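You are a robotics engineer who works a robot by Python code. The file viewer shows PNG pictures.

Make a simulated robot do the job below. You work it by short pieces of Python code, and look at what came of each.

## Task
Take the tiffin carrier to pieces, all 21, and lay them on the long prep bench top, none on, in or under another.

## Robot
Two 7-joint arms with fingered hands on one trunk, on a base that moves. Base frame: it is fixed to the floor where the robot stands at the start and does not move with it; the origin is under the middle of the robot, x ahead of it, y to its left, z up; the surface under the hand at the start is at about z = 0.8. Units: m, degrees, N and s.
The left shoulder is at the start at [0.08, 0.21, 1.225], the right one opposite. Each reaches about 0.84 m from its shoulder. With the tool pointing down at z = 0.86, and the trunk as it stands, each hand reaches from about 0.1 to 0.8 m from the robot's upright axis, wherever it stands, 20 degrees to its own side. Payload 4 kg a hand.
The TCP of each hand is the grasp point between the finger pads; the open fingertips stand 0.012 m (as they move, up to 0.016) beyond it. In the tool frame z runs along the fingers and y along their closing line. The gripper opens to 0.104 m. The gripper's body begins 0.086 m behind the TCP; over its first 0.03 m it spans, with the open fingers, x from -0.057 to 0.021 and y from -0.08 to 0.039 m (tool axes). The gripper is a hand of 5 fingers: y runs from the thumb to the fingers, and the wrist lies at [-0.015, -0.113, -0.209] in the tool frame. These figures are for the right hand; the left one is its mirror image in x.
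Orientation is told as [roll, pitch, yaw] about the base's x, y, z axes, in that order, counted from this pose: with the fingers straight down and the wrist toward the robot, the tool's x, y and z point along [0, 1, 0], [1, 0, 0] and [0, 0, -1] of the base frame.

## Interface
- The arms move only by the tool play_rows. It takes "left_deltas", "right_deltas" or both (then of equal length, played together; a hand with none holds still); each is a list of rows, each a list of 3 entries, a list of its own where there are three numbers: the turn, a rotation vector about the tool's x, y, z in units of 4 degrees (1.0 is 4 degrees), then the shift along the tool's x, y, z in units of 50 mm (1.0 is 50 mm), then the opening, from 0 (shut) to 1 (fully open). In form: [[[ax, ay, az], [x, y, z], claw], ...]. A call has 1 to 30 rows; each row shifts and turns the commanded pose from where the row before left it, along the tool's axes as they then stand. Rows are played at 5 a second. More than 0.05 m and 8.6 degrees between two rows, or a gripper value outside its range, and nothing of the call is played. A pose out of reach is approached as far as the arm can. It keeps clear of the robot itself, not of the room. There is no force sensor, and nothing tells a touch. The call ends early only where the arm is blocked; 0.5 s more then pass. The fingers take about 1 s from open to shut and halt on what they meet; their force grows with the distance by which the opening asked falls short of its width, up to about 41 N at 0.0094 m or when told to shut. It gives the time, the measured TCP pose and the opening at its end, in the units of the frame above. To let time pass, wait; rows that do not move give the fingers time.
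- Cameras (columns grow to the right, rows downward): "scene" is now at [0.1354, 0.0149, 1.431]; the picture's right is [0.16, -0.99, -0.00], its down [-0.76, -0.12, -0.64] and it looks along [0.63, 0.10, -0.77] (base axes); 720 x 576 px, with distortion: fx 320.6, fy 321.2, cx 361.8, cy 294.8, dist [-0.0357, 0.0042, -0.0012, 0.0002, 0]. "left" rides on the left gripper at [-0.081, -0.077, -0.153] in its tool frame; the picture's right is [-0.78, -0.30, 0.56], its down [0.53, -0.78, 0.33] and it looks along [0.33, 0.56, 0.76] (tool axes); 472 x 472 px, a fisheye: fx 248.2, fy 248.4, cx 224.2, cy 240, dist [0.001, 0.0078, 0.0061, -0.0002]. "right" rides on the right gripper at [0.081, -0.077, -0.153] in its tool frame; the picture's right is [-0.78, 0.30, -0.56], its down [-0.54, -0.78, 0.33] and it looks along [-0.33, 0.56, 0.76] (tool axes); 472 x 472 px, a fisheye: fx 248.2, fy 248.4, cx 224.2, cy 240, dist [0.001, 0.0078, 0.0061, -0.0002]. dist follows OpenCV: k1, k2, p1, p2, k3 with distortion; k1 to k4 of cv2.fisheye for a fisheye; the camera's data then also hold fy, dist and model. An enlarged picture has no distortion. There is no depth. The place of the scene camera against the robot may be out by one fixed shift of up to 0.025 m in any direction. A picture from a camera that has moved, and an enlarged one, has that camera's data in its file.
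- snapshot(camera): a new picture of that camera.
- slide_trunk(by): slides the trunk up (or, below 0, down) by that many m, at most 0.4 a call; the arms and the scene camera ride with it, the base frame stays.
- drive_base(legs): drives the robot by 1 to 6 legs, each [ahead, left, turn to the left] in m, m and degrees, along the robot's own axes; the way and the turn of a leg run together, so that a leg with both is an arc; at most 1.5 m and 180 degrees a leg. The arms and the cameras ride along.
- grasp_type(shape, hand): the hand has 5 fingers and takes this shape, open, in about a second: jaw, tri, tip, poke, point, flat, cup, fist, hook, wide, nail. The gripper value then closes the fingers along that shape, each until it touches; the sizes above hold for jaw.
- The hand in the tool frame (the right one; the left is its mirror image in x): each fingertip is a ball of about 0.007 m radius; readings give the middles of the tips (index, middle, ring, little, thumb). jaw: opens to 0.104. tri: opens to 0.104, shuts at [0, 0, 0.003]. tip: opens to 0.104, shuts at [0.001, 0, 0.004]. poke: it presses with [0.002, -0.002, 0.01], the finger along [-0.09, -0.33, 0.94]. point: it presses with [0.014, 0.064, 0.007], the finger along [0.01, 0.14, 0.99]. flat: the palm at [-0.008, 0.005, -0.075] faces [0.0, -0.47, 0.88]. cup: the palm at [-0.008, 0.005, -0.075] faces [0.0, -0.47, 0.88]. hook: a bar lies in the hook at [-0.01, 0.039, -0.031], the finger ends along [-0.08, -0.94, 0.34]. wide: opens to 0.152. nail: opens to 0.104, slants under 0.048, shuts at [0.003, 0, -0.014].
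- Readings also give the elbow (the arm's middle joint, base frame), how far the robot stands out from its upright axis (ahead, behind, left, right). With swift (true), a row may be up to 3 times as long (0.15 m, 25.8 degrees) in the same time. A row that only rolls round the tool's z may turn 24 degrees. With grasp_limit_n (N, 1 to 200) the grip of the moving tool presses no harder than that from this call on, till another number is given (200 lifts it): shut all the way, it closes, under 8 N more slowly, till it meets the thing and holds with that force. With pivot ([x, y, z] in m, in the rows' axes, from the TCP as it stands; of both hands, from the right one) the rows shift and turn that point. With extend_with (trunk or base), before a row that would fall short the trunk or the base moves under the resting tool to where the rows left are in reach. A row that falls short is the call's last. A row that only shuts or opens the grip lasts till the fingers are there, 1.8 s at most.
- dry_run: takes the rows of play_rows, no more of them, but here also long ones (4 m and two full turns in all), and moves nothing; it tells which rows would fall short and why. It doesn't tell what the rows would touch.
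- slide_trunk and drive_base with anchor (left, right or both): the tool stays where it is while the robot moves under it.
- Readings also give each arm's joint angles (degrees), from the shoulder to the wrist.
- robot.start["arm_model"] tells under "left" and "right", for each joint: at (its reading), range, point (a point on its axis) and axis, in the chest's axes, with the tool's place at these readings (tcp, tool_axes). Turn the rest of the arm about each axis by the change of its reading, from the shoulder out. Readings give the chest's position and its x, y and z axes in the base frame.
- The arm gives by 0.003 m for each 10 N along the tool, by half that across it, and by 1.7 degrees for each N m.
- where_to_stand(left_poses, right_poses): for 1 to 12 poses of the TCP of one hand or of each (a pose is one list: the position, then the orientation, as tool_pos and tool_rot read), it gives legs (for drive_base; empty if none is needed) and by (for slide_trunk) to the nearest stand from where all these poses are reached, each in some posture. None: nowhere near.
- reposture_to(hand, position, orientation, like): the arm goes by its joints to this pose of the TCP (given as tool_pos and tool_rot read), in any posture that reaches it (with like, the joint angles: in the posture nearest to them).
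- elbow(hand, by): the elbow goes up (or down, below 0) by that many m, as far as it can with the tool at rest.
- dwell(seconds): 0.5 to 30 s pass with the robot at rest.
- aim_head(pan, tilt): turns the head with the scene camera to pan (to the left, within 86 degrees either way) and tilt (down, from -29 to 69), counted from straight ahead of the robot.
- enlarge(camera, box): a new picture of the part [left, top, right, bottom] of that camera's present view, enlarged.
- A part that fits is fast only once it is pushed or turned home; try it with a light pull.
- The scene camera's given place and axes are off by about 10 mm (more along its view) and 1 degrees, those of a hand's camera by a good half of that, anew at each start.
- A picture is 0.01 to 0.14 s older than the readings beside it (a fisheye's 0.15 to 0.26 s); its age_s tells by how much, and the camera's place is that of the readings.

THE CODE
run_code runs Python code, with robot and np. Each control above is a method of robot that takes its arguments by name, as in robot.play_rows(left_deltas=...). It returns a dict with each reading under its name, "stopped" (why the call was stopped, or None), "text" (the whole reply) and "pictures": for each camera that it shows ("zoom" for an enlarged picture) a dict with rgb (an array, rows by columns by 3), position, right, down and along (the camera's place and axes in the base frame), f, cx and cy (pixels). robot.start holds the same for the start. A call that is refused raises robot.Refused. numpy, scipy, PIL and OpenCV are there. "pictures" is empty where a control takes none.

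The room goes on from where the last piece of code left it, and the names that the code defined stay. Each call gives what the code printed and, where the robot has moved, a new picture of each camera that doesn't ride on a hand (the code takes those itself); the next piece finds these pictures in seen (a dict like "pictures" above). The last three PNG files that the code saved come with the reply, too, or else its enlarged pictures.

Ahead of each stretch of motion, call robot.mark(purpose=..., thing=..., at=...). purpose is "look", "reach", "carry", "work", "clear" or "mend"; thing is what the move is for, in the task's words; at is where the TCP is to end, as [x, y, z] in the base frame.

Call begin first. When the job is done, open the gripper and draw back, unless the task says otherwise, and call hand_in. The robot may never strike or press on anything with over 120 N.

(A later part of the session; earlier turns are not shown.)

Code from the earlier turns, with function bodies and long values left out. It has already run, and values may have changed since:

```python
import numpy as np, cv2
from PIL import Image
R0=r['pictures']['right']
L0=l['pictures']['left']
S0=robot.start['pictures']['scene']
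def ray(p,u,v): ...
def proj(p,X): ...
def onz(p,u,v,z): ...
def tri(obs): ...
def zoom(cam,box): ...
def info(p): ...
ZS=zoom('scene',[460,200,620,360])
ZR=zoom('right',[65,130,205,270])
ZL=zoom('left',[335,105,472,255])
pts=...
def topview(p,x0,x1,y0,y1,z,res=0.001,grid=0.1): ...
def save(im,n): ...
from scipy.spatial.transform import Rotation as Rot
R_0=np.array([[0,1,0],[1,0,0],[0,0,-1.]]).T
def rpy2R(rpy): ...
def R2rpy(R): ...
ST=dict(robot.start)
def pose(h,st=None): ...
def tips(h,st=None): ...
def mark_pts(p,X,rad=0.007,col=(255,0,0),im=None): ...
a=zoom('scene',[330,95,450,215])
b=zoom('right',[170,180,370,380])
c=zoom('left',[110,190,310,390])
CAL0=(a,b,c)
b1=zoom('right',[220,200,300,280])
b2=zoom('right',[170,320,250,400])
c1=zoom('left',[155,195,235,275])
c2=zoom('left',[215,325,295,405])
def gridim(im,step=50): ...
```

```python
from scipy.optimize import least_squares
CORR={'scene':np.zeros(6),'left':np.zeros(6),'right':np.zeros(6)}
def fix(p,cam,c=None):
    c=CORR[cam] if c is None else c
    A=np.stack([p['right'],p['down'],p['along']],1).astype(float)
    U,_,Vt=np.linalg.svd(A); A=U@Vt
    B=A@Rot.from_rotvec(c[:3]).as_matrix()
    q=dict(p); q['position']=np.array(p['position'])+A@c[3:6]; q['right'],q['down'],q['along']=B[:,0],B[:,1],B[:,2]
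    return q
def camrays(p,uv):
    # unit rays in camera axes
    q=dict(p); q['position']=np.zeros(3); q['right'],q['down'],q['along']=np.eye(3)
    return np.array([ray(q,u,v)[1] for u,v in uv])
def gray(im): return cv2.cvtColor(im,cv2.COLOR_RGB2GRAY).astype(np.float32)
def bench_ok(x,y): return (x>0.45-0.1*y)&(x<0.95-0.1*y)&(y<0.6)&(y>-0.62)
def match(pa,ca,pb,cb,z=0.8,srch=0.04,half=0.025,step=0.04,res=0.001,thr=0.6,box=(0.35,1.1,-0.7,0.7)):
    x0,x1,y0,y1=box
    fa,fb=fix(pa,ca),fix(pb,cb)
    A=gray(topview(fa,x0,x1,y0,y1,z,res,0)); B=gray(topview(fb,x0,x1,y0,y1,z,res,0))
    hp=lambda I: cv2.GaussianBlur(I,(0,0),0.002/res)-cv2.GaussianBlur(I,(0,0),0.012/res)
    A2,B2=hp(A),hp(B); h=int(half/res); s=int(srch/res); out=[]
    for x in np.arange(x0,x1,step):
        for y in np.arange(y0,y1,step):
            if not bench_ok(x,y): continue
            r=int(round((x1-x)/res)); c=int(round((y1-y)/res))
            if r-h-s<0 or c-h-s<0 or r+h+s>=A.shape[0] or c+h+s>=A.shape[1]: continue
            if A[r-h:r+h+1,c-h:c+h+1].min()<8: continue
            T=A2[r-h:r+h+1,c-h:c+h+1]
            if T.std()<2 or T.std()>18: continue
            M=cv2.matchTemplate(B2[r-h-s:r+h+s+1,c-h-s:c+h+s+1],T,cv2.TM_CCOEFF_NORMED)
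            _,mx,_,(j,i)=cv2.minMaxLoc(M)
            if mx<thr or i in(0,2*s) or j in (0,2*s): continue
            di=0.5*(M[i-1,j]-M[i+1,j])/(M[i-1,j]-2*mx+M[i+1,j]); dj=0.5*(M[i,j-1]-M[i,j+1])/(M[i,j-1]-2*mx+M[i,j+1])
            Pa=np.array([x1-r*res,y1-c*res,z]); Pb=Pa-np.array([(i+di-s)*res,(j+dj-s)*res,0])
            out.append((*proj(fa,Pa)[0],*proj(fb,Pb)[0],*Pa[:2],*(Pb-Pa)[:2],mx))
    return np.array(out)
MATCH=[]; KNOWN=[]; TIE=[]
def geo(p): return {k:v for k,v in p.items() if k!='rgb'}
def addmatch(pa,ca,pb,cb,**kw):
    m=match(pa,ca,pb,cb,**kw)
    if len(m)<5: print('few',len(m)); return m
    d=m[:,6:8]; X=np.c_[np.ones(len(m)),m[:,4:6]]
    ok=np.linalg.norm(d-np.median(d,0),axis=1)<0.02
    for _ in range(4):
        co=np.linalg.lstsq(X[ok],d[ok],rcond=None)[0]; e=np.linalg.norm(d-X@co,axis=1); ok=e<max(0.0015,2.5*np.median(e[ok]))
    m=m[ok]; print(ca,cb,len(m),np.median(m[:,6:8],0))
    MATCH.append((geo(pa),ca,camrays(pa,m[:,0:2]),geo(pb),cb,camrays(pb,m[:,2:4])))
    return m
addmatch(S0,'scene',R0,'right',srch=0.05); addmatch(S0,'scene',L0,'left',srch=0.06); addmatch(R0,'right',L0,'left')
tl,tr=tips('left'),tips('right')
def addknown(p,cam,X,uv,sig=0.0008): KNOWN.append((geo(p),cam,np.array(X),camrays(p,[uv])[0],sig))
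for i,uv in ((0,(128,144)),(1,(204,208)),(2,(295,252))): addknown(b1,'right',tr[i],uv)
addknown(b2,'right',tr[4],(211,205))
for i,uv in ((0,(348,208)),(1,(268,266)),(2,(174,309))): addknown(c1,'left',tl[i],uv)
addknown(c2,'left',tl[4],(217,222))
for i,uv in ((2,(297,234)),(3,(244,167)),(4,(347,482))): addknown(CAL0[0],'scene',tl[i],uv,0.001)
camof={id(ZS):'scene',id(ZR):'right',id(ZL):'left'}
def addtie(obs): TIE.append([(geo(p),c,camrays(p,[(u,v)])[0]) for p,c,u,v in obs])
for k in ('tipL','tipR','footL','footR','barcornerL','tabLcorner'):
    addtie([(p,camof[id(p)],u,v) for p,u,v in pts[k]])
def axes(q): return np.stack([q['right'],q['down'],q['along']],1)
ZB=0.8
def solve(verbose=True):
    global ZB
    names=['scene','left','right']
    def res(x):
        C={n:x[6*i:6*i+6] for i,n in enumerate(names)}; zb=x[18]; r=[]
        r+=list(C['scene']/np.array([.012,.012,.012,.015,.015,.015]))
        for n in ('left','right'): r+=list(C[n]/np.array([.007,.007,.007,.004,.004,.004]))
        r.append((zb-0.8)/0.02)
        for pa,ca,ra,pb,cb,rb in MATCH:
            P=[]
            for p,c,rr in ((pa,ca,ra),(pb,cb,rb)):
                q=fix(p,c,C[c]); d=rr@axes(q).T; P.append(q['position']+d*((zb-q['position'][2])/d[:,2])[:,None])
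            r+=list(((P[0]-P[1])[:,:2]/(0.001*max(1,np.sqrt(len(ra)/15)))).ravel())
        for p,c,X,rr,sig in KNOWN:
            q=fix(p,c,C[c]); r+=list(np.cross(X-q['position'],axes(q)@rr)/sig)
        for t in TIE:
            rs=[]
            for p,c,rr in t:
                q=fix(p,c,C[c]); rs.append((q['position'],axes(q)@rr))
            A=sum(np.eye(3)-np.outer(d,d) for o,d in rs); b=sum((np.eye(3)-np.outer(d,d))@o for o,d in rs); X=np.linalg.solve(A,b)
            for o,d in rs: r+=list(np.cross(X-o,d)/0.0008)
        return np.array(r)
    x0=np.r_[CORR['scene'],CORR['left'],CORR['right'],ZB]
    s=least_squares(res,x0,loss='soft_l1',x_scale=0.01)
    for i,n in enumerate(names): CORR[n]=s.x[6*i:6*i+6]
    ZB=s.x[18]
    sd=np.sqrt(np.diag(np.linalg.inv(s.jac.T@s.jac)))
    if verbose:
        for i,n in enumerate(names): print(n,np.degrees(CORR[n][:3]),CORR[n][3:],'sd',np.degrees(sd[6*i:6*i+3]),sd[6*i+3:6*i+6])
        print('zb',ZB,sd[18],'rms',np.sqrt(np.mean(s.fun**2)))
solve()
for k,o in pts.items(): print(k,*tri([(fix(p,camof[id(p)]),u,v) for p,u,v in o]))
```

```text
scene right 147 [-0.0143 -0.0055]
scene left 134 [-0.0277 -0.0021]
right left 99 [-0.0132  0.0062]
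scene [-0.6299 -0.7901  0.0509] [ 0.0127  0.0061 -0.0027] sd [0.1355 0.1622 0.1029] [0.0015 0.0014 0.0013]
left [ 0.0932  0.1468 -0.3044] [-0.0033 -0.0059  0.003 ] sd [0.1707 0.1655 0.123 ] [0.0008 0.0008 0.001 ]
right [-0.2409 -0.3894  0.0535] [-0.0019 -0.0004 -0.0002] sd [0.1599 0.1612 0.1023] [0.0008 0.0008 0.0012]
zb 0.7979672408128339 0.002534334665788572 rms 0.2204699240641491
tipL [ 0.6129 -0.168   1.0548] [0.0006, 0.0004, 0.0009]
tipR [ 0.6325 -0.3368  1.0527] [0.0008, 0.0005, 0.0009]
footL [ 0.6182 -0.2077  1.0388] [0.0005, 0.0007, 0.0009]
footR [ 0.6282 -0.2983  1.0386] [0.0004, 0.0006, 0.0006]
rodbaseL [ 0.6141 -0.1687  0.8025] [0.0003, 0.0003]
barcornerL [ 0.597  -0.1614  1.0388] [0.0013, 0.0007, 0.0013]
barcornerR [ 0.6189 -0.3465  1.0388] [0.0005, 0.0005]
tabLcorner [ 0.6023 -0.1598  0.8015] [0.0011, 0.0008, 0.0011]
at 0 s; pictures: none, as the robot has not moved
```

```python
def circ(c,r,n=90):
    t=np.linspace(0,2*np.pi,n); return np.array(c)+np.c_[r*np.cos(t),r*np.sin(t),0*t]
def draw(p,cam,curves,scale=1,col=(255,0,0),im=None):
    q=fix(p,cam)
    if im is None:
        im=np.ascontiguousarray(p['rgb']).copy()
        if scale!=1: im=cv2.resize(im,None,fx=scale,fy=scale,interpolation=cv2.INTER_CUBIC)
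    for c in curves:
        uv=(proj(q,c)+0.5)*scale-0.5
        if len(uv)==1: cv2.circle(im,tuple(np.round(uv[0]).astype(int).tolist()),2,col,-1)
        else: cv2.polylines(im,[np.round(uv*16).astype(np.int32)],False,col,1,cv2.LINE_AA,4)
    return im
def fitcirc(obs,c0,r0,fixz=None,fixxy=False):
    rs=[ray(fix(p,c),u,v) for p,c,u,v in obs]
    def f(x):
        z=fixz if fixz is not None else x[2]
        cc=np.array(c0[:2]) if fixxy else x[:2]
        return [np.linalg.norm((o+d*(z-o[2])/d[2])[:2]-cc)-x[3] for o,d in rs]+list(1e-4*(x[:3]-c0))
    s=least_squares(f,np.r_[c0,r0]); x=s.x
    if fixz is not None: x[2]=fixz
    return x,np.abs(s.fun).max()
KS=zoom('scene',[490,220,520,250]); KR=zoom('right',[80,135,115,170]); KR2=zoom('right',[168,183,203,218])
print(fitcirc([(KS,'scene',*uv) for uv in [(305,184),(365,195),(415,224),(437,257),(432,294),(398,316),(345,322),(285,311),(238,283),(217,248),(222,212),(253,190)]]+[(KR,'right',*uv) for uv in [(176,141),(218,142),(260,161),(289,191),(299,225),(288,252),(259,266),(215,262),(173,243),(145,213),(135,180),(146,154)]],[.613,-.168,1.05],.014))
print(fitcirc([(KS,'scene',*uv) for uv in [(196,314),(217,349),(264,376),(321,386),(373,378)]]+[(KR,'right',*uv) for uv in [(133,213),(141,245),(172,274),(212,291),(253,294)]],[.613,-.168,1.04],.014))
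print(tri([(fix(KS,'scene'),333,239),(fix(KR,'right'),220,193)]))
print('lid',fitcirc([(ZS,'scene',*uv) for uv in [(235,180),(290,232),(350,262),(420,273),(480,260),(514,215),(300,86),(250,103),(420,101)]]+[(ZR,'right',*uv) for uv in [(134,195),(150,255),(200,305),(280,327),(345,312),(385,215),(340,150),(260,110),(205,112)]],[.623,-.252,1.02],.07))
print('ring',fitcirc([(ZS,'scene',*uv) for uv in [(328,172),(355,185),(388,189),(415,184),(425,175),(360,121),(338,125)]]+[(ZR,'right',*uv) for uv in [(233,200),(243,223),(270,240),(300,242),(275,163),(305,174)]],[.623,-.252,1.03],.02))
C0=np.array([.623,-.2525])
for uvs in ([(230,185),(300,246),(420,277),(480,267)],[(200,225),(260,292),(370,329),(440,315)],[(175,290),(240,357),(335,386),(400,372)],[(145,350),(210,419),(300,446),(350,437)],[(120,440),(170,490),(250,512),(310,497)]):
    print(fitcirc([(ZS,'scene',*uv) for uv in uvs],[*C0,0.9],.07,fixxy=True))
print('handle', tri([(fix(ZS,'scene'),410,80),(fix(ZR,'right'),293,150)]))
```

```text
(array([ 0.6133, -0.1687,  1.0541,  0.0132]), np.float64(0.0008809338654513811))
(array([ 0.6133, -0.1685,  1.0443,  0.0128]), np.float64(0.0003036747694925169))
(array([ 0.6133, -0.1686,  1.0562]), [0.0001, 0.0001])
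lid (array([ 0.6184, -0.2515,  1.0275,  0.0709]), np.float64(0.002813021380538308))
ring (array([ 0.6255, -0.2511,  1.0315,  0.0268]), np.float64(0.0016972193806752932))
(array([ 0.623 , -0.2525,  0.8776,  0.1376]), np.float64(0.03837308382108694))
(array([ 0.623 , -0.2525,  0.9812,  0.0717]), np.float64(0.0005791965891441542))
(array([ 0.623 , -0.2525,  0.9334,  0.0723]), np.float64(0.0006757520180132037))
(array([ 0.623 , -0.2525,  0.8792,  0.0749]), np.float64(0.0007635863624831374))
(array([ 0.623 , -0.2525,  0.7962,  0.0713]), np.float64(0.0016967296100669077))
handle (array([ 0.6187, -0.2466,  1.0843]), [0.0001, 0.0001])
at 0 s; pictures: 020_zoom.png, 021_zoom.png, 022_zoom.png
```

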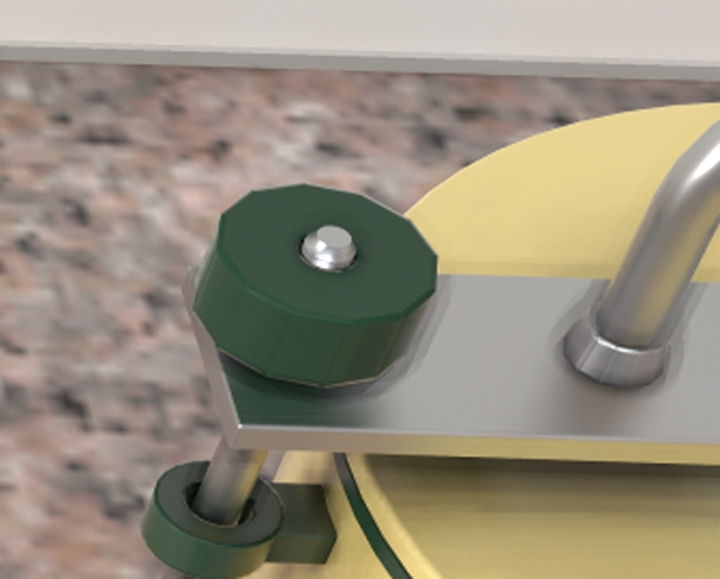

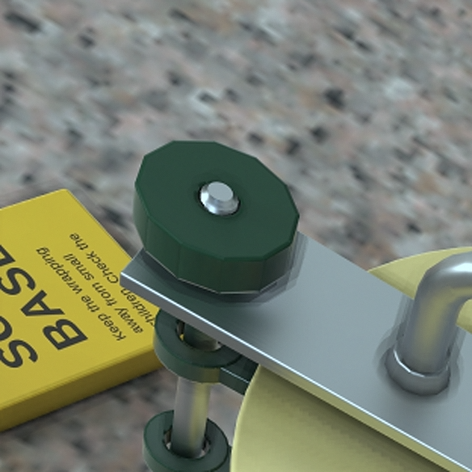

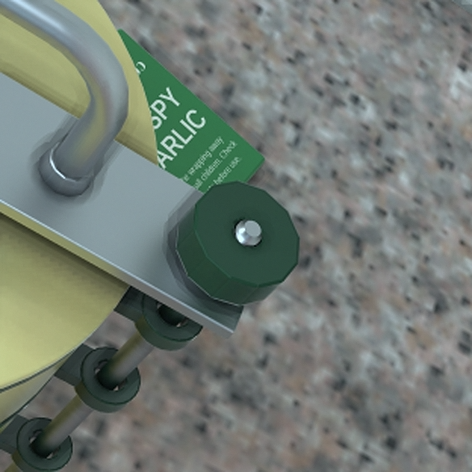

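```python
AM=robot.start['arm_model']
def rodr(a,t):
    K=np.array([[0,-a[2],a[1]],[a[2],0,-a[0]],[-a[1],a[0],0]]); return np.eye(3)+np.sin(t)*K+(1-np.cos(t))*K@K
ARM={}
for h in ('left','right'):
    m=AM[h]; ax=np.array(m['axis']); ax/=np.linalg.norm(ax,axis=1)[:,None]
    ARM[h]=dict(q0=np.radians(m['at']),lim=np.radians(m['range']),pt=np.array(m['point']),ax=ax,tcp=np.array(m['tcp']),R=np.array(m['tool_axes']).T)
def fk(h,q):
    a=ARM[h]; R=np.eye(3); t=np.zeros(3); P=[];A=[]
    for i in range(7):
        P.append(R@a['pt'][i]+t); A.append(R@a['ax'][i])
        Ri=rodr(a['ax'][i],q[i]-a['q0'][i]); t=t+R@(a['pt'][i]-Ri@a['pt'][i]); R=R@Ri
    return R@a['tcp']+t,R@a['R'],np.array(P),np.array(A)
def ik(h,p,R,q,iters=60,margin=3):
    lim=ARM[h]['lim']+np.radians([margin,-margin]); q=np.clip(np.array(q,float),lim[:,0],lim[:,1])
    for _ in range(iters):
        pp,RR,P,A=fk(h,q); e=np.r_[p-pp,0.3*Rot.from_matrix(R@RR.T).as_rotvec()]
        if np.linalg.norm(e)<5e-4: return q,True
        J=np.vstack([np.cross(A,pp-P).T,0.3*A.T]); w=np.ones(7)
        for k in range(3):
            Jw=J*w; dq=w*(Jw.T@np.linalg.solve(Jw@Jw.T+1e-4*np.eye(6),e))
            bad=((q+dq<lim[:,0])&(q<=lim[:,0]+1e-6))|((q+dq>lim[:,1])&(q>=lim[:,1]-1e-6))
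            if not (bad&(w>0)).any(): break
            w[bad]=0
        n=np.abs(dq).max(); 
        if n>0.25: dq*=0.25/n
        q=np.clip(q+dq,lim[:,0],lim[:,1])
    return q,False
def tochest(p,R,stand):
    x,y,hd,z=stand; Rz=Rot.from_euler('z',hd,degrees=True).as_matrix()
    return Rz.T@(np.array(p)-[x,y,z]),Rz.T@R
def yawrange(h,p,stand,y0=None):
    if y0 is None: y0=30 if h=='right' else -30
    q=ARM[h]['q0']; q,ok=ik(h,*tochest(p,rpy2R([0,0,y0]),stand),q,200)
    if not ok: return None
    out=[]
    for s in(-1,1):
        qq=q; y=y0
        while abs(y)<360:
            q2,ok=ik(h,*tochest(p,rpy2R([0,0,y+s*10]),stand),qq)
            if not ok or np.abs(q2-qq).max()>0.6: break
            qq=q2; y+=s*10
        out.append((y,np.degrees(qq).round().astype(int).tolist()))
    return out
KL=np.array([.6133,-.1686,1.049]); KRr=np.array([.6325,-.3370,1.049])
for stand in [(0,0,0,1.225),(0,0,0,1.44),(0.1,-0.1,6,1.35),(0.1,-0.1,6,1.44),(0.1,-0.25,6,1.44),(0.1,-0.2,6,1.35)]:
    print(stand)
    for h in('right','left'):
        for K in(KL,KRr): print('  ',h,yawrange(h,K,stand))
```

```text
(0, 0, 0, 1.225)
   right [(-110, [-6, 99, -124, 21, 97, -112, 129]), (110, [10, 89, -49, 11, 85, -108, -104])]
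   right [(-110, [12, 90, -73, 22, 39, -112, 110]), (70, [31, 85, -41, 20, 79, -97, -82])]
   left [(-80, [-23, 90, -49, 9, 79, -73, -53]), (20, [-36, 90, -69, 17, 35, -84, 72])]
   left None
(0, 0, 0, 1.44)
   right [(-100, [-12, 67, -35, 13, 1, -97, 121]), (90, [16, 66, -54, 19, 87, -80, -97])]
   right [(-100, [6, 66, -37, 15, -1, -88, 107]), (60, [29, 67, -44, 13, 79, -74, -90])]
   left [(-60, [-24, 69, -56, 12, 76, -44, -38]), (0, [-32, 69, -73, 17, 34, -54, 64])]
   left None
(0.1, -0.1, 6, 1.35)
   right [(-170, [-29, 86, 109, 36, -110, -112, 169]), (210, [3, 86, -109, 39, 110, -112, -169])]
   right [(-190, [-7, 86, 110, 36, -112, -112, 167]), (180, [26, 85, -107, 37, 111, -112, -163])]
   left [(-130, [-20, 78, -66, 15, 100, -93, -103]), (80, [-42, 76, -55, 17, 23, -109, 126])]
   left [(-80, [-36, 77, -56, 14, 80, -58, -47]), (10, [-52, 79, -72, 11, 35, -71, 76])]
(0.1, -0.1, 6, 1.44)
   right [(-160, [-26, 68, 76, 24, -76, -112, 167]), (200, [-1, 70, -84, 24, 84, -110, -168])]
   right [(-180, [-4, 68, 75, 24, -76, -112, 165]), (170, [22, 68, -74, 23, 78, -111, -163])]
   left [(-120, [-20, 70, -70, 12, 104, -80, -102]), (70, [-44, 68, -55, 14, 20, -96, 122])]
   left [(-70, [-41, 70, -55, 6, 79, -44, -44]), (-10, [-47, 69, -75, 16, 36, -52, 62])]
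(0.1, -0.25, 6, 1.44)
   right [(-90, [-34, 66, -35, 14, 8, -106, 138]), (140, [-8, 68, -69, 18, 98, -89, -113])]
   right [(-160, [-19, 71, 84, 15, -86, -110, 169]), (190, [-3, 71, -80, 13, 83, -110, -168])]
   left [(-140, [-6, 70, -78, 15, 103, -96, -127]), (120, [-25, 66, -51, 17, 29, -111, 151])]
   left [(-110, [-24, 71, -65, 6, 102, -75, -97]), (60, [-47, 71, -59, 6, 22, -87, 113])]
(0.1, -0.2, 6, 1.35)
   right [(-120, [-19, 86, -116, 25, 104, -112, 168]), (180, [-12, 81, -93, 14, 111, -112, -145])]
   right [(-170, [-21, 85, 107, 35, -112, -112, 162]), (200, [12, 86, -109, 37, 110, -112, -169])]
   left [(-150, [-13, 79, -72, 15, 99, -107, -126]), (120, [-29, 84, -116, 16, 99, -112, 156])]
   left [(-110, [-28, 79, -59, 8, 95, -79, -87]), (50, [-48, 78, -65, 13, 27, -93, 104])]
at 0 s; pictures: none, as the robot has not moved
```

```python
def upd(r,show=True):
    global ST
    for k,v in r.items():
        if k not in('pictures','text'): ST[k]=v
    if r.get('stopped'): print('STOPPED:',r['stopped'])
    return r
def stat(*hs):
    for h in hs or ('left','right'):
        print(h,ST[h+'_tool_pos'],ST[h+'_tool_rot'],'w',ST[h+'_grip_width'],'q',ST[h+'_joint angles'])
robot.mark(purpose='reach',thing='tiffin carrier',at=[0.61,-0.565,1.214])
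r=upd(robot.drive_base(legs=[[0.10,-0.205,6]])); print(r['text'])
r=upd(robot.slide_trunk(by=0.15,anchor='both')); print(r['text'])
```

```text
time_s: 2.3
left_tool_pos: [0.6175, -0.1181, 1.2182]
left_tool_rot: [0.2, 0.3, 5.9]
left_grip_width: 0.1035
left_shape: jaw
left_fingertips: [[-0.0062, 0.0582, 0.0029], [0.0113, 0.0589, 0.0041], [0.0278, 0.0604, 0.0001], [0.0427, 0.0568, -0.0189], [-0.0003, -0.0598, 0.0024]]
left_joint angles: [9.8, 94.7, -50.1, 86.6, 52.3, -115.6, 56.6]
left_elbow: [0.4537, 0.1139, 1.2368]
right_tool_pos: [0.6077, -0.5237, 1.2118]
right_tool_rot: [0.2, 0.2, 5.9]
right_grip_width: 0.1035
right_shape: jaw
right_fingertips: [[0.0058, 0.0578, 0.0027], [-0.0103, 0.0592, 0.0039], [-0.0278, 0.0589, 0.0004], [-0.0438, 0.0568, -0.0186], [0.0, -0.0585, 0.0021]]
right_joint angles: [59.2, 81.3, -29.7, 95.2, 64.6, -115.2, 14.0]
right_elbow: [0.3785, -0.6417, 1.1619]
trunk travel left (down, up): [-0.6, 0.24]
robot x, y, heading: [0.1105, -0.1917, 5.9]
stands out: [0.588, 0.27, 0.345, 0.539]
chest position: [0.1149, -0.2009, 1.2254]
chest axes: [[0.9948, 0.1015, -0.003], [-0.1015, 0.9948, 0.0016], [0.0032, -0.0012, 1.0]]
head pan, tilt: [9.2, 50.0]
time_s: 5.2
left_tool_pos: [0.6162, -0.1179, 1.2179]
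left_tool_rot: [0.1, 0.3, 5.9]
left_grip_width: 0.1035
left_shape: jaw
left_fingertips: [[-0.0062, 0.0582, 0.0029], [0.0113, 0.0589, 0.0041], [0.0278, 0.0604, 0.0001], [0.0427, 0.0568, -0.0189], [-0.0003, -0.0598, 0.0024]]
left_joint angles: [16.2, 74.9, -64.1, 98.9, 40.5, -103.8, 62.8]
left_elbow: [0.4257, 0.1439, 1.2881]
right_tool_pos: [0.6083, -0.523, 1.2125]
right_tool_rot: [0.1, 0.1, 6.0]
right_grip_width: 0.1035
right_shape: jaw
right_fingertips: [[0.0058, 0.0578, 0.0027], [-0.0103, 0.0592, 0.0039], [-0.0278, 0.0589, 0.0004], [-0.0438, 0.0568, -0.0186], [0.0, -0.0585, 0.0021]]
right_joint angles: [67.0, 55.1, -42.4, 107.6, 51.0, -101.9, 6.4]
right_elbow: [0.3158, -0.6129, 1.1924]
trunk travel left (down, up): [-0.75, 0.09]
robot x, y, heading: [0.1104, -0.1917, 5.9]
stands out: [0.588, 0.27, 0.376, 0.503]
chest position: [0.1155, -0.2013, 1.3746]
chest axes: [[0.9948, 0.1017, -0.0026], [-0.1017, 0.9948, 0.0009], [0.0027, -0.0007, 1.0]]
head pan, tilt: [9.2, 50.0]
at 5 s; pictures: scene
```

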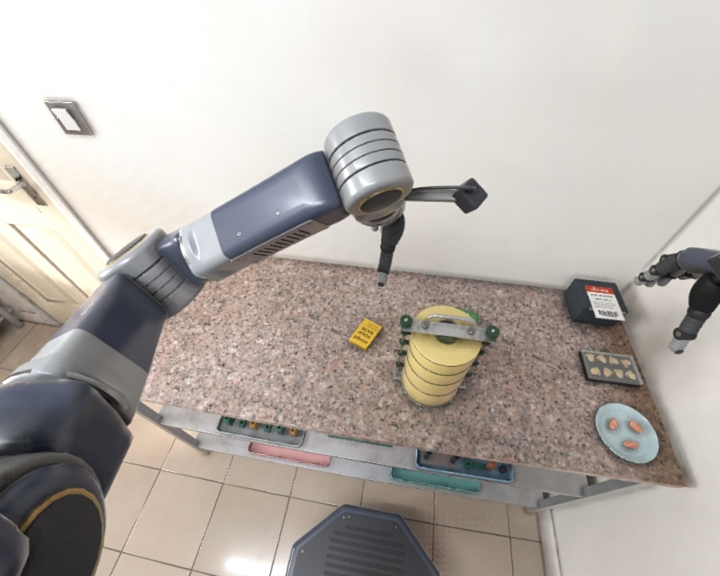

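```python
robot.mark(purpose='reach',thing='knob nuts',at=[0.616,-0.118,1.218])
r=upd(robot.grasp_type(shape='tri',hand='left')); print(ST['left_fingertips'])
r=upd(robot.grasp_type(shape='tri',hand='right')); print(ST['right_fingertips'])
def snap(c): return robot.snapshot(camera=c)['pictures'][c]
S1,R1,L1=snap('scene'),snap('right'),snap('left')
for a,ca,b,cb in((S0,'scene',S1,'scene'),(R0,'right',R1,'right'),(L0,'left',L1,'left'),(S1,'scene',L1,'left'),(S1,'scene',R1,'right')):
    m=match(a,ca,b,cb,z=ZB,srch=0.025)
    print(ca,cb,len(m),np.median(m[:,6:8],0) if len(m) else '')
save(np.hstack([L1['rgb'],R1['rgb']]),'a.png')
```

```text
[[-0.0079, 0.0579, 0.0033], [0.0094, 0.0595, 0.0041], [0.0247, -0.0085, -0.0514], [0.0373, -0.0092, -0.0563], [-0.0003, -0.0598, 0.0024]]
[[0.0076, 0.0582, 0.0033], [-0.0091, 0.0588, 0.0043], [-0.025, -0.007, -0.0521], [-0.0358, -0.0091, -0.0561], [0.0, -0.0585, 0.0021]]
scene scene 271 [-0.0014  0.0018]
right right 118 [-0.001  -0.0023]
left left 192 [-0.0009 -0.0001]
scene left 201 [ 0.0006 -0.0017]
scene right 132 [-0.     -0.0038]
at 7 s; pictures: scene, a.png
```

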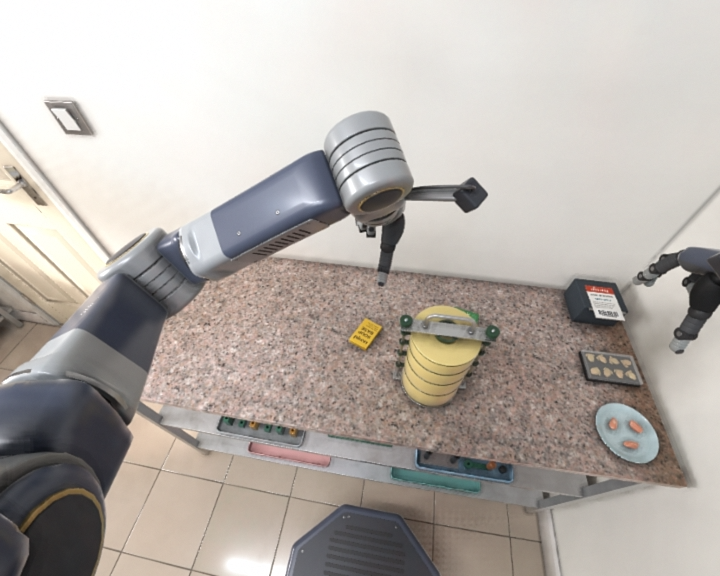

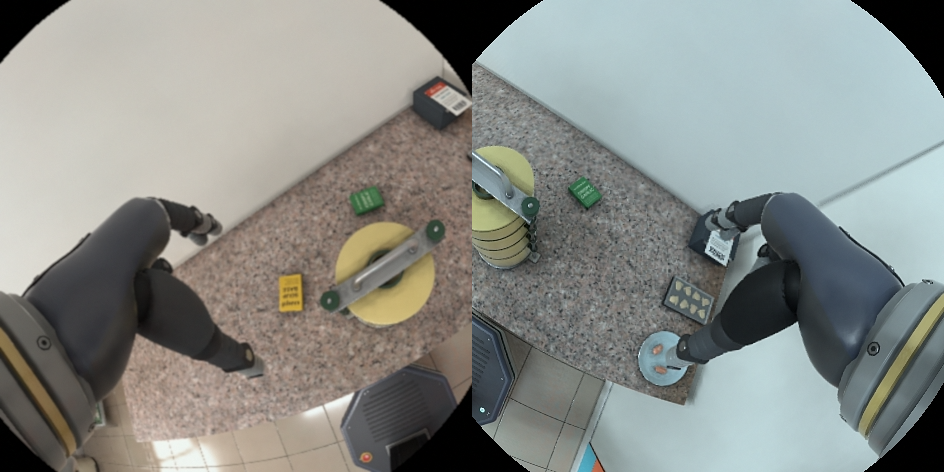

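```python
for a,ca,b,cb in((S0,'scene',S1,'scene'),(R0,'right',R1,'right'),(L0,'left',L1,'left'),(S1,'scene',L1,'left'),(S1,'scene',R1,'right'),(L1,'left',R1,'right')):
    addmatch(a,ca,b,cb,z=ZB,srch=0.015)
solve()
def zoomat(cam,X,half,ref=None):
    ref=ref or snap(cam)
    uv=proj(fix(ref,cam),X)[0]; H,W=ref['rgb'].shape[:2]
    hx=half*W/H
    u=np.clip(uv[0],hx,W-hx); v=np.clip(uv[1],half,H-half)
    return zoom(cam,[round(u-hx),round(v-half),round(u+hx),round(v+half)])
Z1S=zoomat('scene',[.623,-.2525,1.03],48); Z1L=zoomat('left',[.623,-.2525,1.05],72); Z1R=zoomat('right',[.628,-.3,1.05],45)
kn=[circ([.6133,-.1686,1.054],.013),circ([.6325,-.337,1.054],.013)]
save(draw(Z1S,'scene',kn),'a.png'); save(draw(Z1L,'left',kn,2),'b.png'); save(draw(Z1R,'right',kn,2),'c.png')
```

```text
scene scene 256 [-0.0014  0.0018]
right right 115 [-0.001  -0.0023]
left left 167 [-0.0009 -0.0001]
scene left 188 [ 0.0006 -0.0017]
scene right 128 [-0.     -0.0038]
left right 105 [-0.001  -0.0021]
scene [-0.7892 -0.1825  0.1503] [ 0.0075  0.0046 -0.0009] sd [0.0609 0.0574 0.041 ] [0.0008 0.0008 0.0009]
left [ 0.2718  0.6147 -0.1362] [-0.0049 -0.0053  0.0036] sd [0.0603 0.0789 0.047 ] [0.0006 0.0005 0.0008]
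right [-0.6653 -0.1134  0.0393] [-0.0029 -0.0024 -0.0037] sd [0.0751 0.062  0.0487] [0.0006 0.0006 0.0009]
zb 0.7987886248722702 0.0008023550391882547 rms 0.3229793704731669
at 7 s; pictures: a.png, b.png, c.png
```

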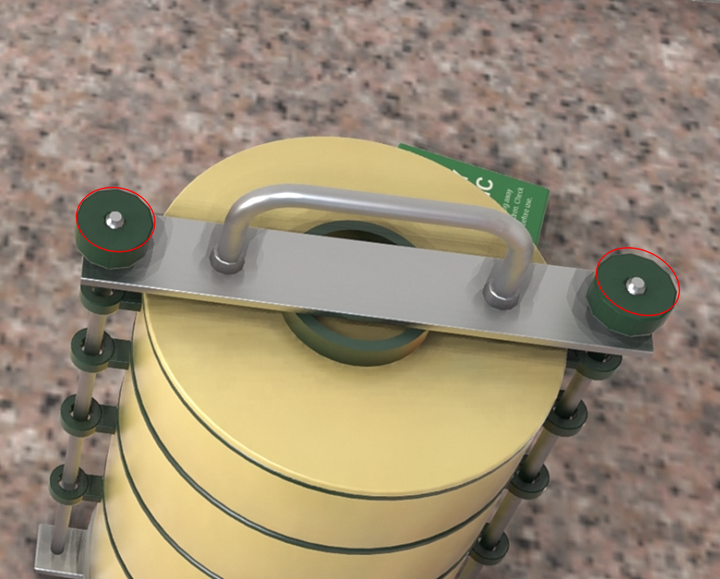

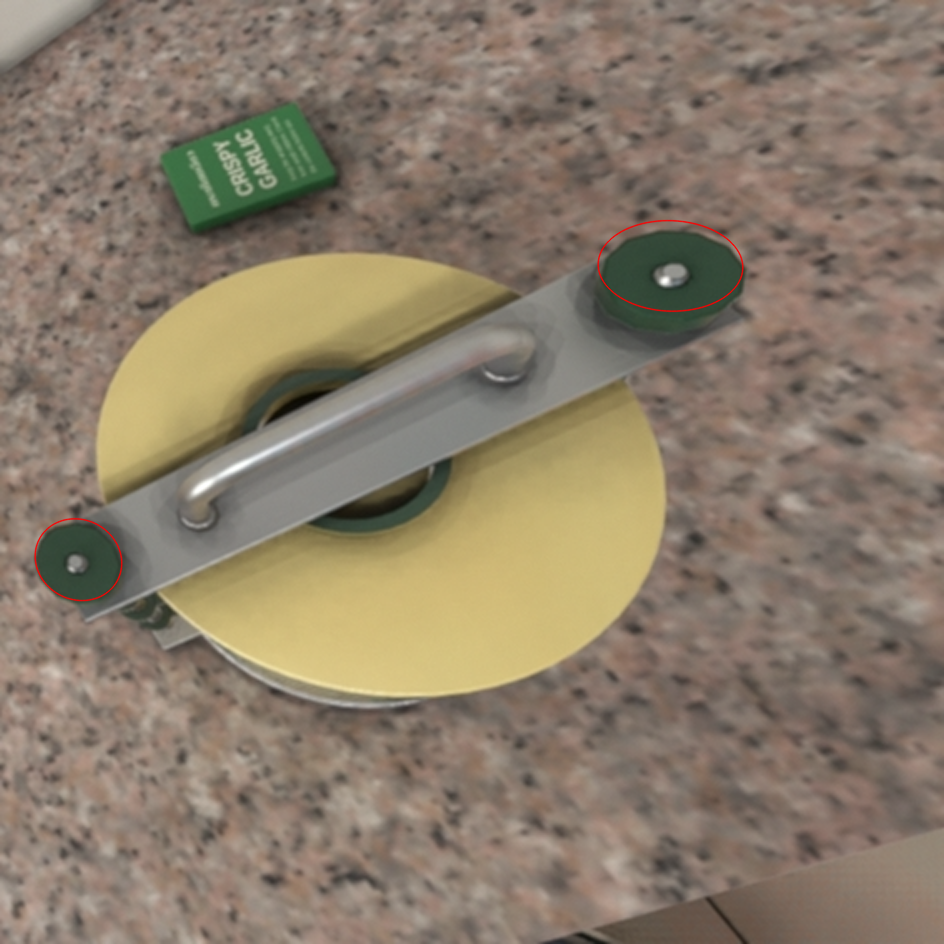

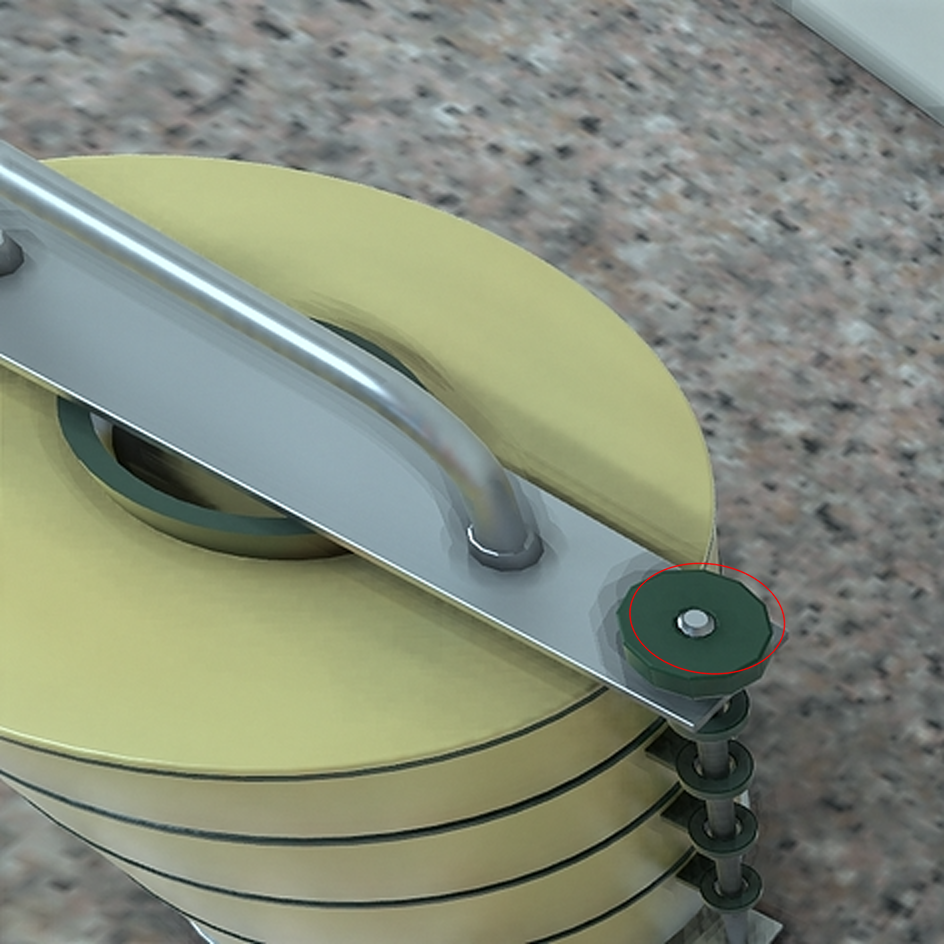

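```python
def T(*obs): return tri([(fix(p,c),u,v) for p,c,u,v in obs])
print(T((Z1S,'scene',115,218),(Z1L,'left',76/2,564/2)))
print(T((Z1S,'scene',636,283.5),(Z1L,'left',676/2,272/2),(Z1R,'right',693/2,620/2)))
print(T((Z1S,'scene',227,262),(Z1L,'left',198/2,515/2)))
print(T((Z1S,'scene',502,296),(Z1L,'left',506/2,364/2),(Z1R,'right',505/2,547/2)))

from scipy.spatial.transform import Slerp
CMD={}
def resync(h):
    p,R=pose(h); CMD[h]=[p,R,CMD[h][2] if h in CMD else 1.0]
resync('left'); resync('right')
def yawR(y,roll=0,pitch=0): return rpy2R([roll,pitch,y])
def plan(h,wps,start=None):
    """wps: dicts p, R or yaw (dyaw = unwrapped turn about vertical), g, v (m per row), w (deg per row), n (min rows). returns list of (p,R,g)"""
    p,R,g=start or CMD[h]; out=[]
    for w in wps:
        p2=np.array(w.get('p',p),float)+np.array(w.get('dp',[0,0,0]),float); g2=w.get('g',g)
        if 'dyaw' in w: rv=np.array([0,0,np.radians(w['dyaw'])])
        else:
            R2=yawR(w['yaw']) if 'yaw' in w else w.get('R',R); rv=Rot.from_matrix(R2@R.T).as_rotvec()
        n=max(w.get('n',1),int(np.ceil(np.linalg.norm(p2-p)/w.get('v',0.04)-1e-6)),int(np.ceil(np.degrees(np.linalg.norm(rv))/w.get('w',8.2)-1e-6)))
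        for i in range(1,n+1):
            s=i/n; out.append((p+(p2-p)*s,Rot.from_rotvec(rv*s).as_matrix()@R,g+(g2-g)*s))
        p,R,g=out[-1]
    return out
def torows(h,seq,start=None):
    p,R,g=start or CMD[h]; rows=[]
    for p2,R2,g2 in seq:
        rv=np.degrees(Rot.from_matrix(R.T@R2).as_rotvec())/4; d=R.T@(p2-p)/0.05
        if np.abs(rv[:2]).max()<2e-3 and np.abs(rv[2])>2.1: rv[:2]=0
        rows.append([[round(float(x),5) for x in rv],[round(float(x),5) for x in d],round(float(np.clip(g2,0,1)),4)]); p,R=p2,R2
    return rows
def dry(h,seq):
    rows=torows(h,seq); r=robot.dry_run(**{h+'_deltas':rows}); print(r['text']); return r
def play(left=None,right=None,**kw):
    seqs={h:list(s) for h,s in(('left',left),('right',right)) if s}
    n=max(len(s) for s in seqs.values())
    for h,s in seqs.items(): s+= [s[-1]]*(n-len(s))
    for i in range(0,n,30):
        a={h+'_deltas':torows(h,s[i:i+30]) for h,s in seqs.items()}
        r=upd(robot.play_rows(**a,**kw))
        for h,s in seqs.items(): CMD[h]=list(s[i:i+30][-1])
        if r.get('stopped'):
            print(r['text']); 
            for h in seqs: resync(h)
            return False
    for h in seqs:
        p,R=pose(h); print(h,'t',ST['time_s'],ST[h+'_tool_pos'],ST[h+'_tool_rot'],'w',ST[h+'_grip_width'],'err mm',np.round((p-CMD[h][0])*1000,1),'deg',np.round(np.degrees(Rot.from_matrix(R@CMD[h][1].T).as_rotvec()),1))
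    return True
G=lambda w: w/0.104
seq=plan('left',[dict(p=[.613,-.1686,1.10],yaw=-54,g=G(.045)),dict(p=[.613,-.1686,1.053],v=0.02),dict(dyaw=200,w=20)])
print(len(seq)); dry('left',seq)
```

```text
(array([ 0.6109, -0.1684,  1.0579]), [0.0002, 0.0002])
(array([ 0.6295, -0.3362,  1.0561]), [0.0003, 0.0002, 0.0002])
(array([ 0.6157, -0.2074,  1.0396]), [0.0004, 0.0004])
(array([ 0.6256, -0.2982,  1.04  ]), [0.0004, 0.0006, 0.0002])
21
every row is in reach
left fingertips at the last pose, as now bent (base frame): [[0.569, -0.128, 1.05], [0.558, -0.141, 1.049], [0.604, -0.192, 1.108], [0.598, -0.201, 1.115], [0.662, -0.201, 1.051]]
at 7 s; pictures: scene
```

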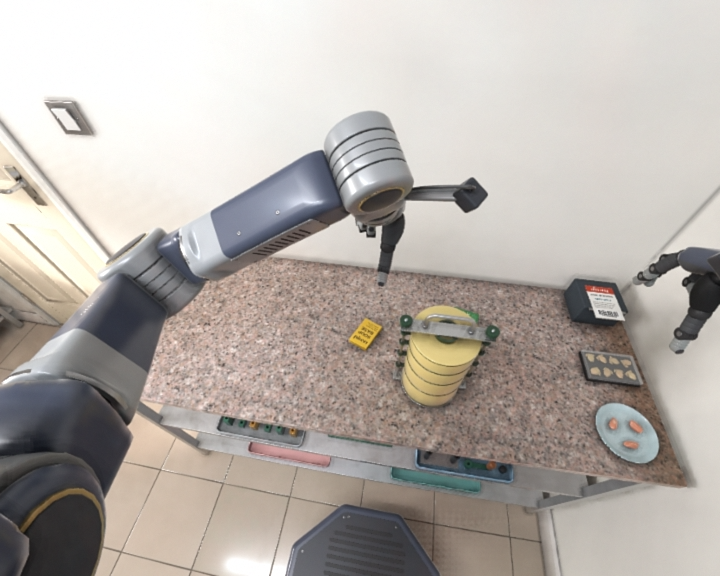

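```python
KL=np.array([.6112,-.1684,1.050]); KR_=np.array([.6297,-.3362,1.049])
robot.mark(purpose='reach',thing='left knob nut',at=[.611,-.168,1.054])
play(left=plan('left',[dict(p=[KL[0],KL[1],1.085],yaw=-54,g=G(.042))]))
print(ST['left_fingertips'])
L2=snap('left'); Z2L=zoomat('left',KL+[0,0,0.015],70,L2); Z2S=zoomat('scene',KL+[0,0,0.03],48)
cur=[circ(KL+[0,0,.005],.013)]+[circ(t,.007) for t in tips('left')[[0,1,4]]]
save(draw(Z2L,'left',cur,2),'a.png'); save(draw(Z2S,'scene',cur),'b.png')
```

```text
left t 9.8 [0.6092, -0.1666, 1.0844] [-0.1, -0.2, -54.0] w 0.0412 err mm [-2.   1.8 -0.6] deg [-0.2 -0.  -0. ]
[[-0.0088, 0.0279, 0.0043], [0.0089, 0.0285, 0.004], [0.0253, -0.0065, -0.0547], [0.0375, -0.0079, -0.0623], [0.0001, -0.0287, 0.0031]]
at 10 s; pictures: scene, a.png, b.png
```

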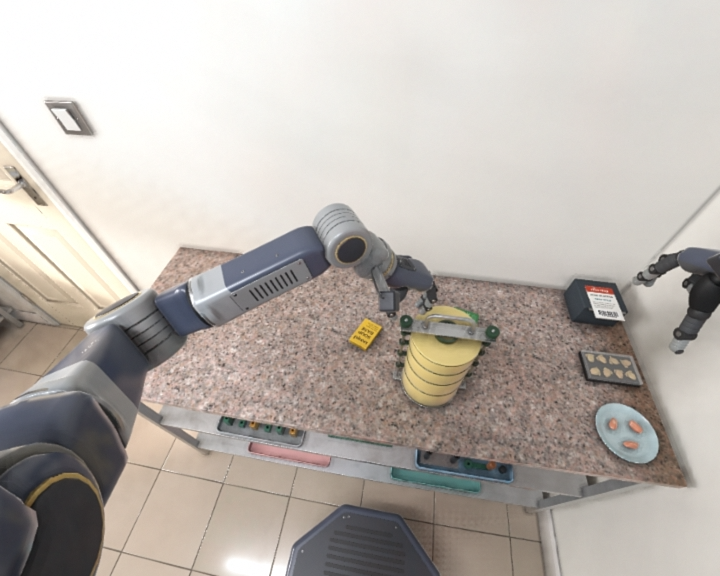

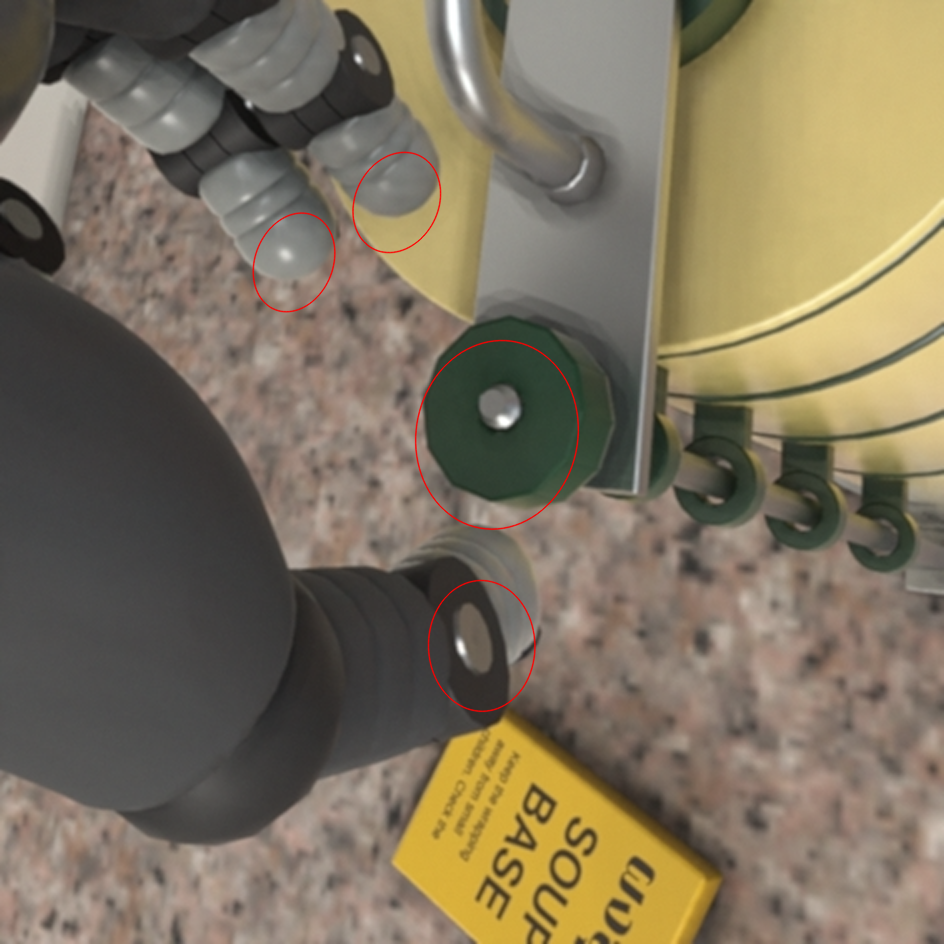

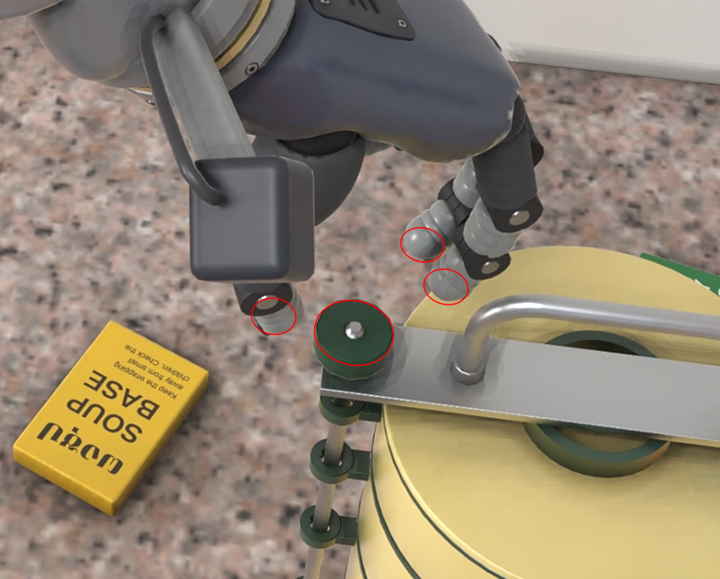

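```python
r=robot.snapshot(camera='left'); print(r['text']); print(r.keys())
L3=r['pictures']['left']; print(info(L2)); print(info(Z2L)); print(info(L3))
p,R=pose('left'); print(R.T@(L3['position']-p), R.T@axes(L3))
p,R=pose('left',robot.start); print(R.T@(L0['position']-p), R.T@axes(L0))
Z3L=zoomat('left',KL+[0,0,0.015],70,L3)
save(draw(Z3L,'left',cur,2),'a.png')
```

```text
taken
dict_keys(['stopped', 'text', 'taken', 'pictures'])
{'position': array([ 0.4982, -0.1537,  1.2379]), 'right': array([-0.8015, -0.2208, -0.5558]), 'down': array([-0.0254,  0.941 , -0.3373]), 'along': array([ 0.5976, -0.2562, -0.7599]), 'f': 248.2, 'cx': 224.2, 'cy': 240.0, 'fy': 248.4, 'dist': array([ 0.001 ,  0.0078,  0.0061, -0.0002]), 'model': 'fisheye', 'age_s': 0.175}
{'position': array([ 0.4982, -0.1537,  1.2379]), 'right': array([-0.8015, -0.2208, -0.5558]), 'down': array([-0.0254,  0.941 , -0.3373]), 'along': array([ 0.5976, -0.2562, -0.7599]), 'f': 734.8, 'cx': 186.5, 'cy': 33.5, 'age_s': 0.175}
{'position': array([ 0.4982, -0.1537,  1.2379]), 'right': array([-0.8015, -0.2208, -0.5558]), 'down': array([-0.0254,  0.941 , -0.3373]), 'along': array([ 0.5976, -0.2562, -0.7599]), 'f': 248.2, 'cx': 224.2, 'cy': 240.0, 'fy': 248.4, 'dist': array([ 0.001 ,  0.0078,  0.0061, -0.0002]), 'model': 'fisheye', 'age_s': 0.175}
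[-0.0825 -0.0751 -0.1536] [[-0.7772  0.5331  0.3342]
 [-0.2944 -0.7774  0.5559]
 [ 0.5561  0.3337  0.7613]]
[-0.0806 -0.0789 -0.1525] [[-0.7757  0.5366  0.332 ]
 [-0.2983 -0.7756  0.5564]
 [ 0.5562  0.3326  0.7616]]
at 10 s; pictures: a.png
```

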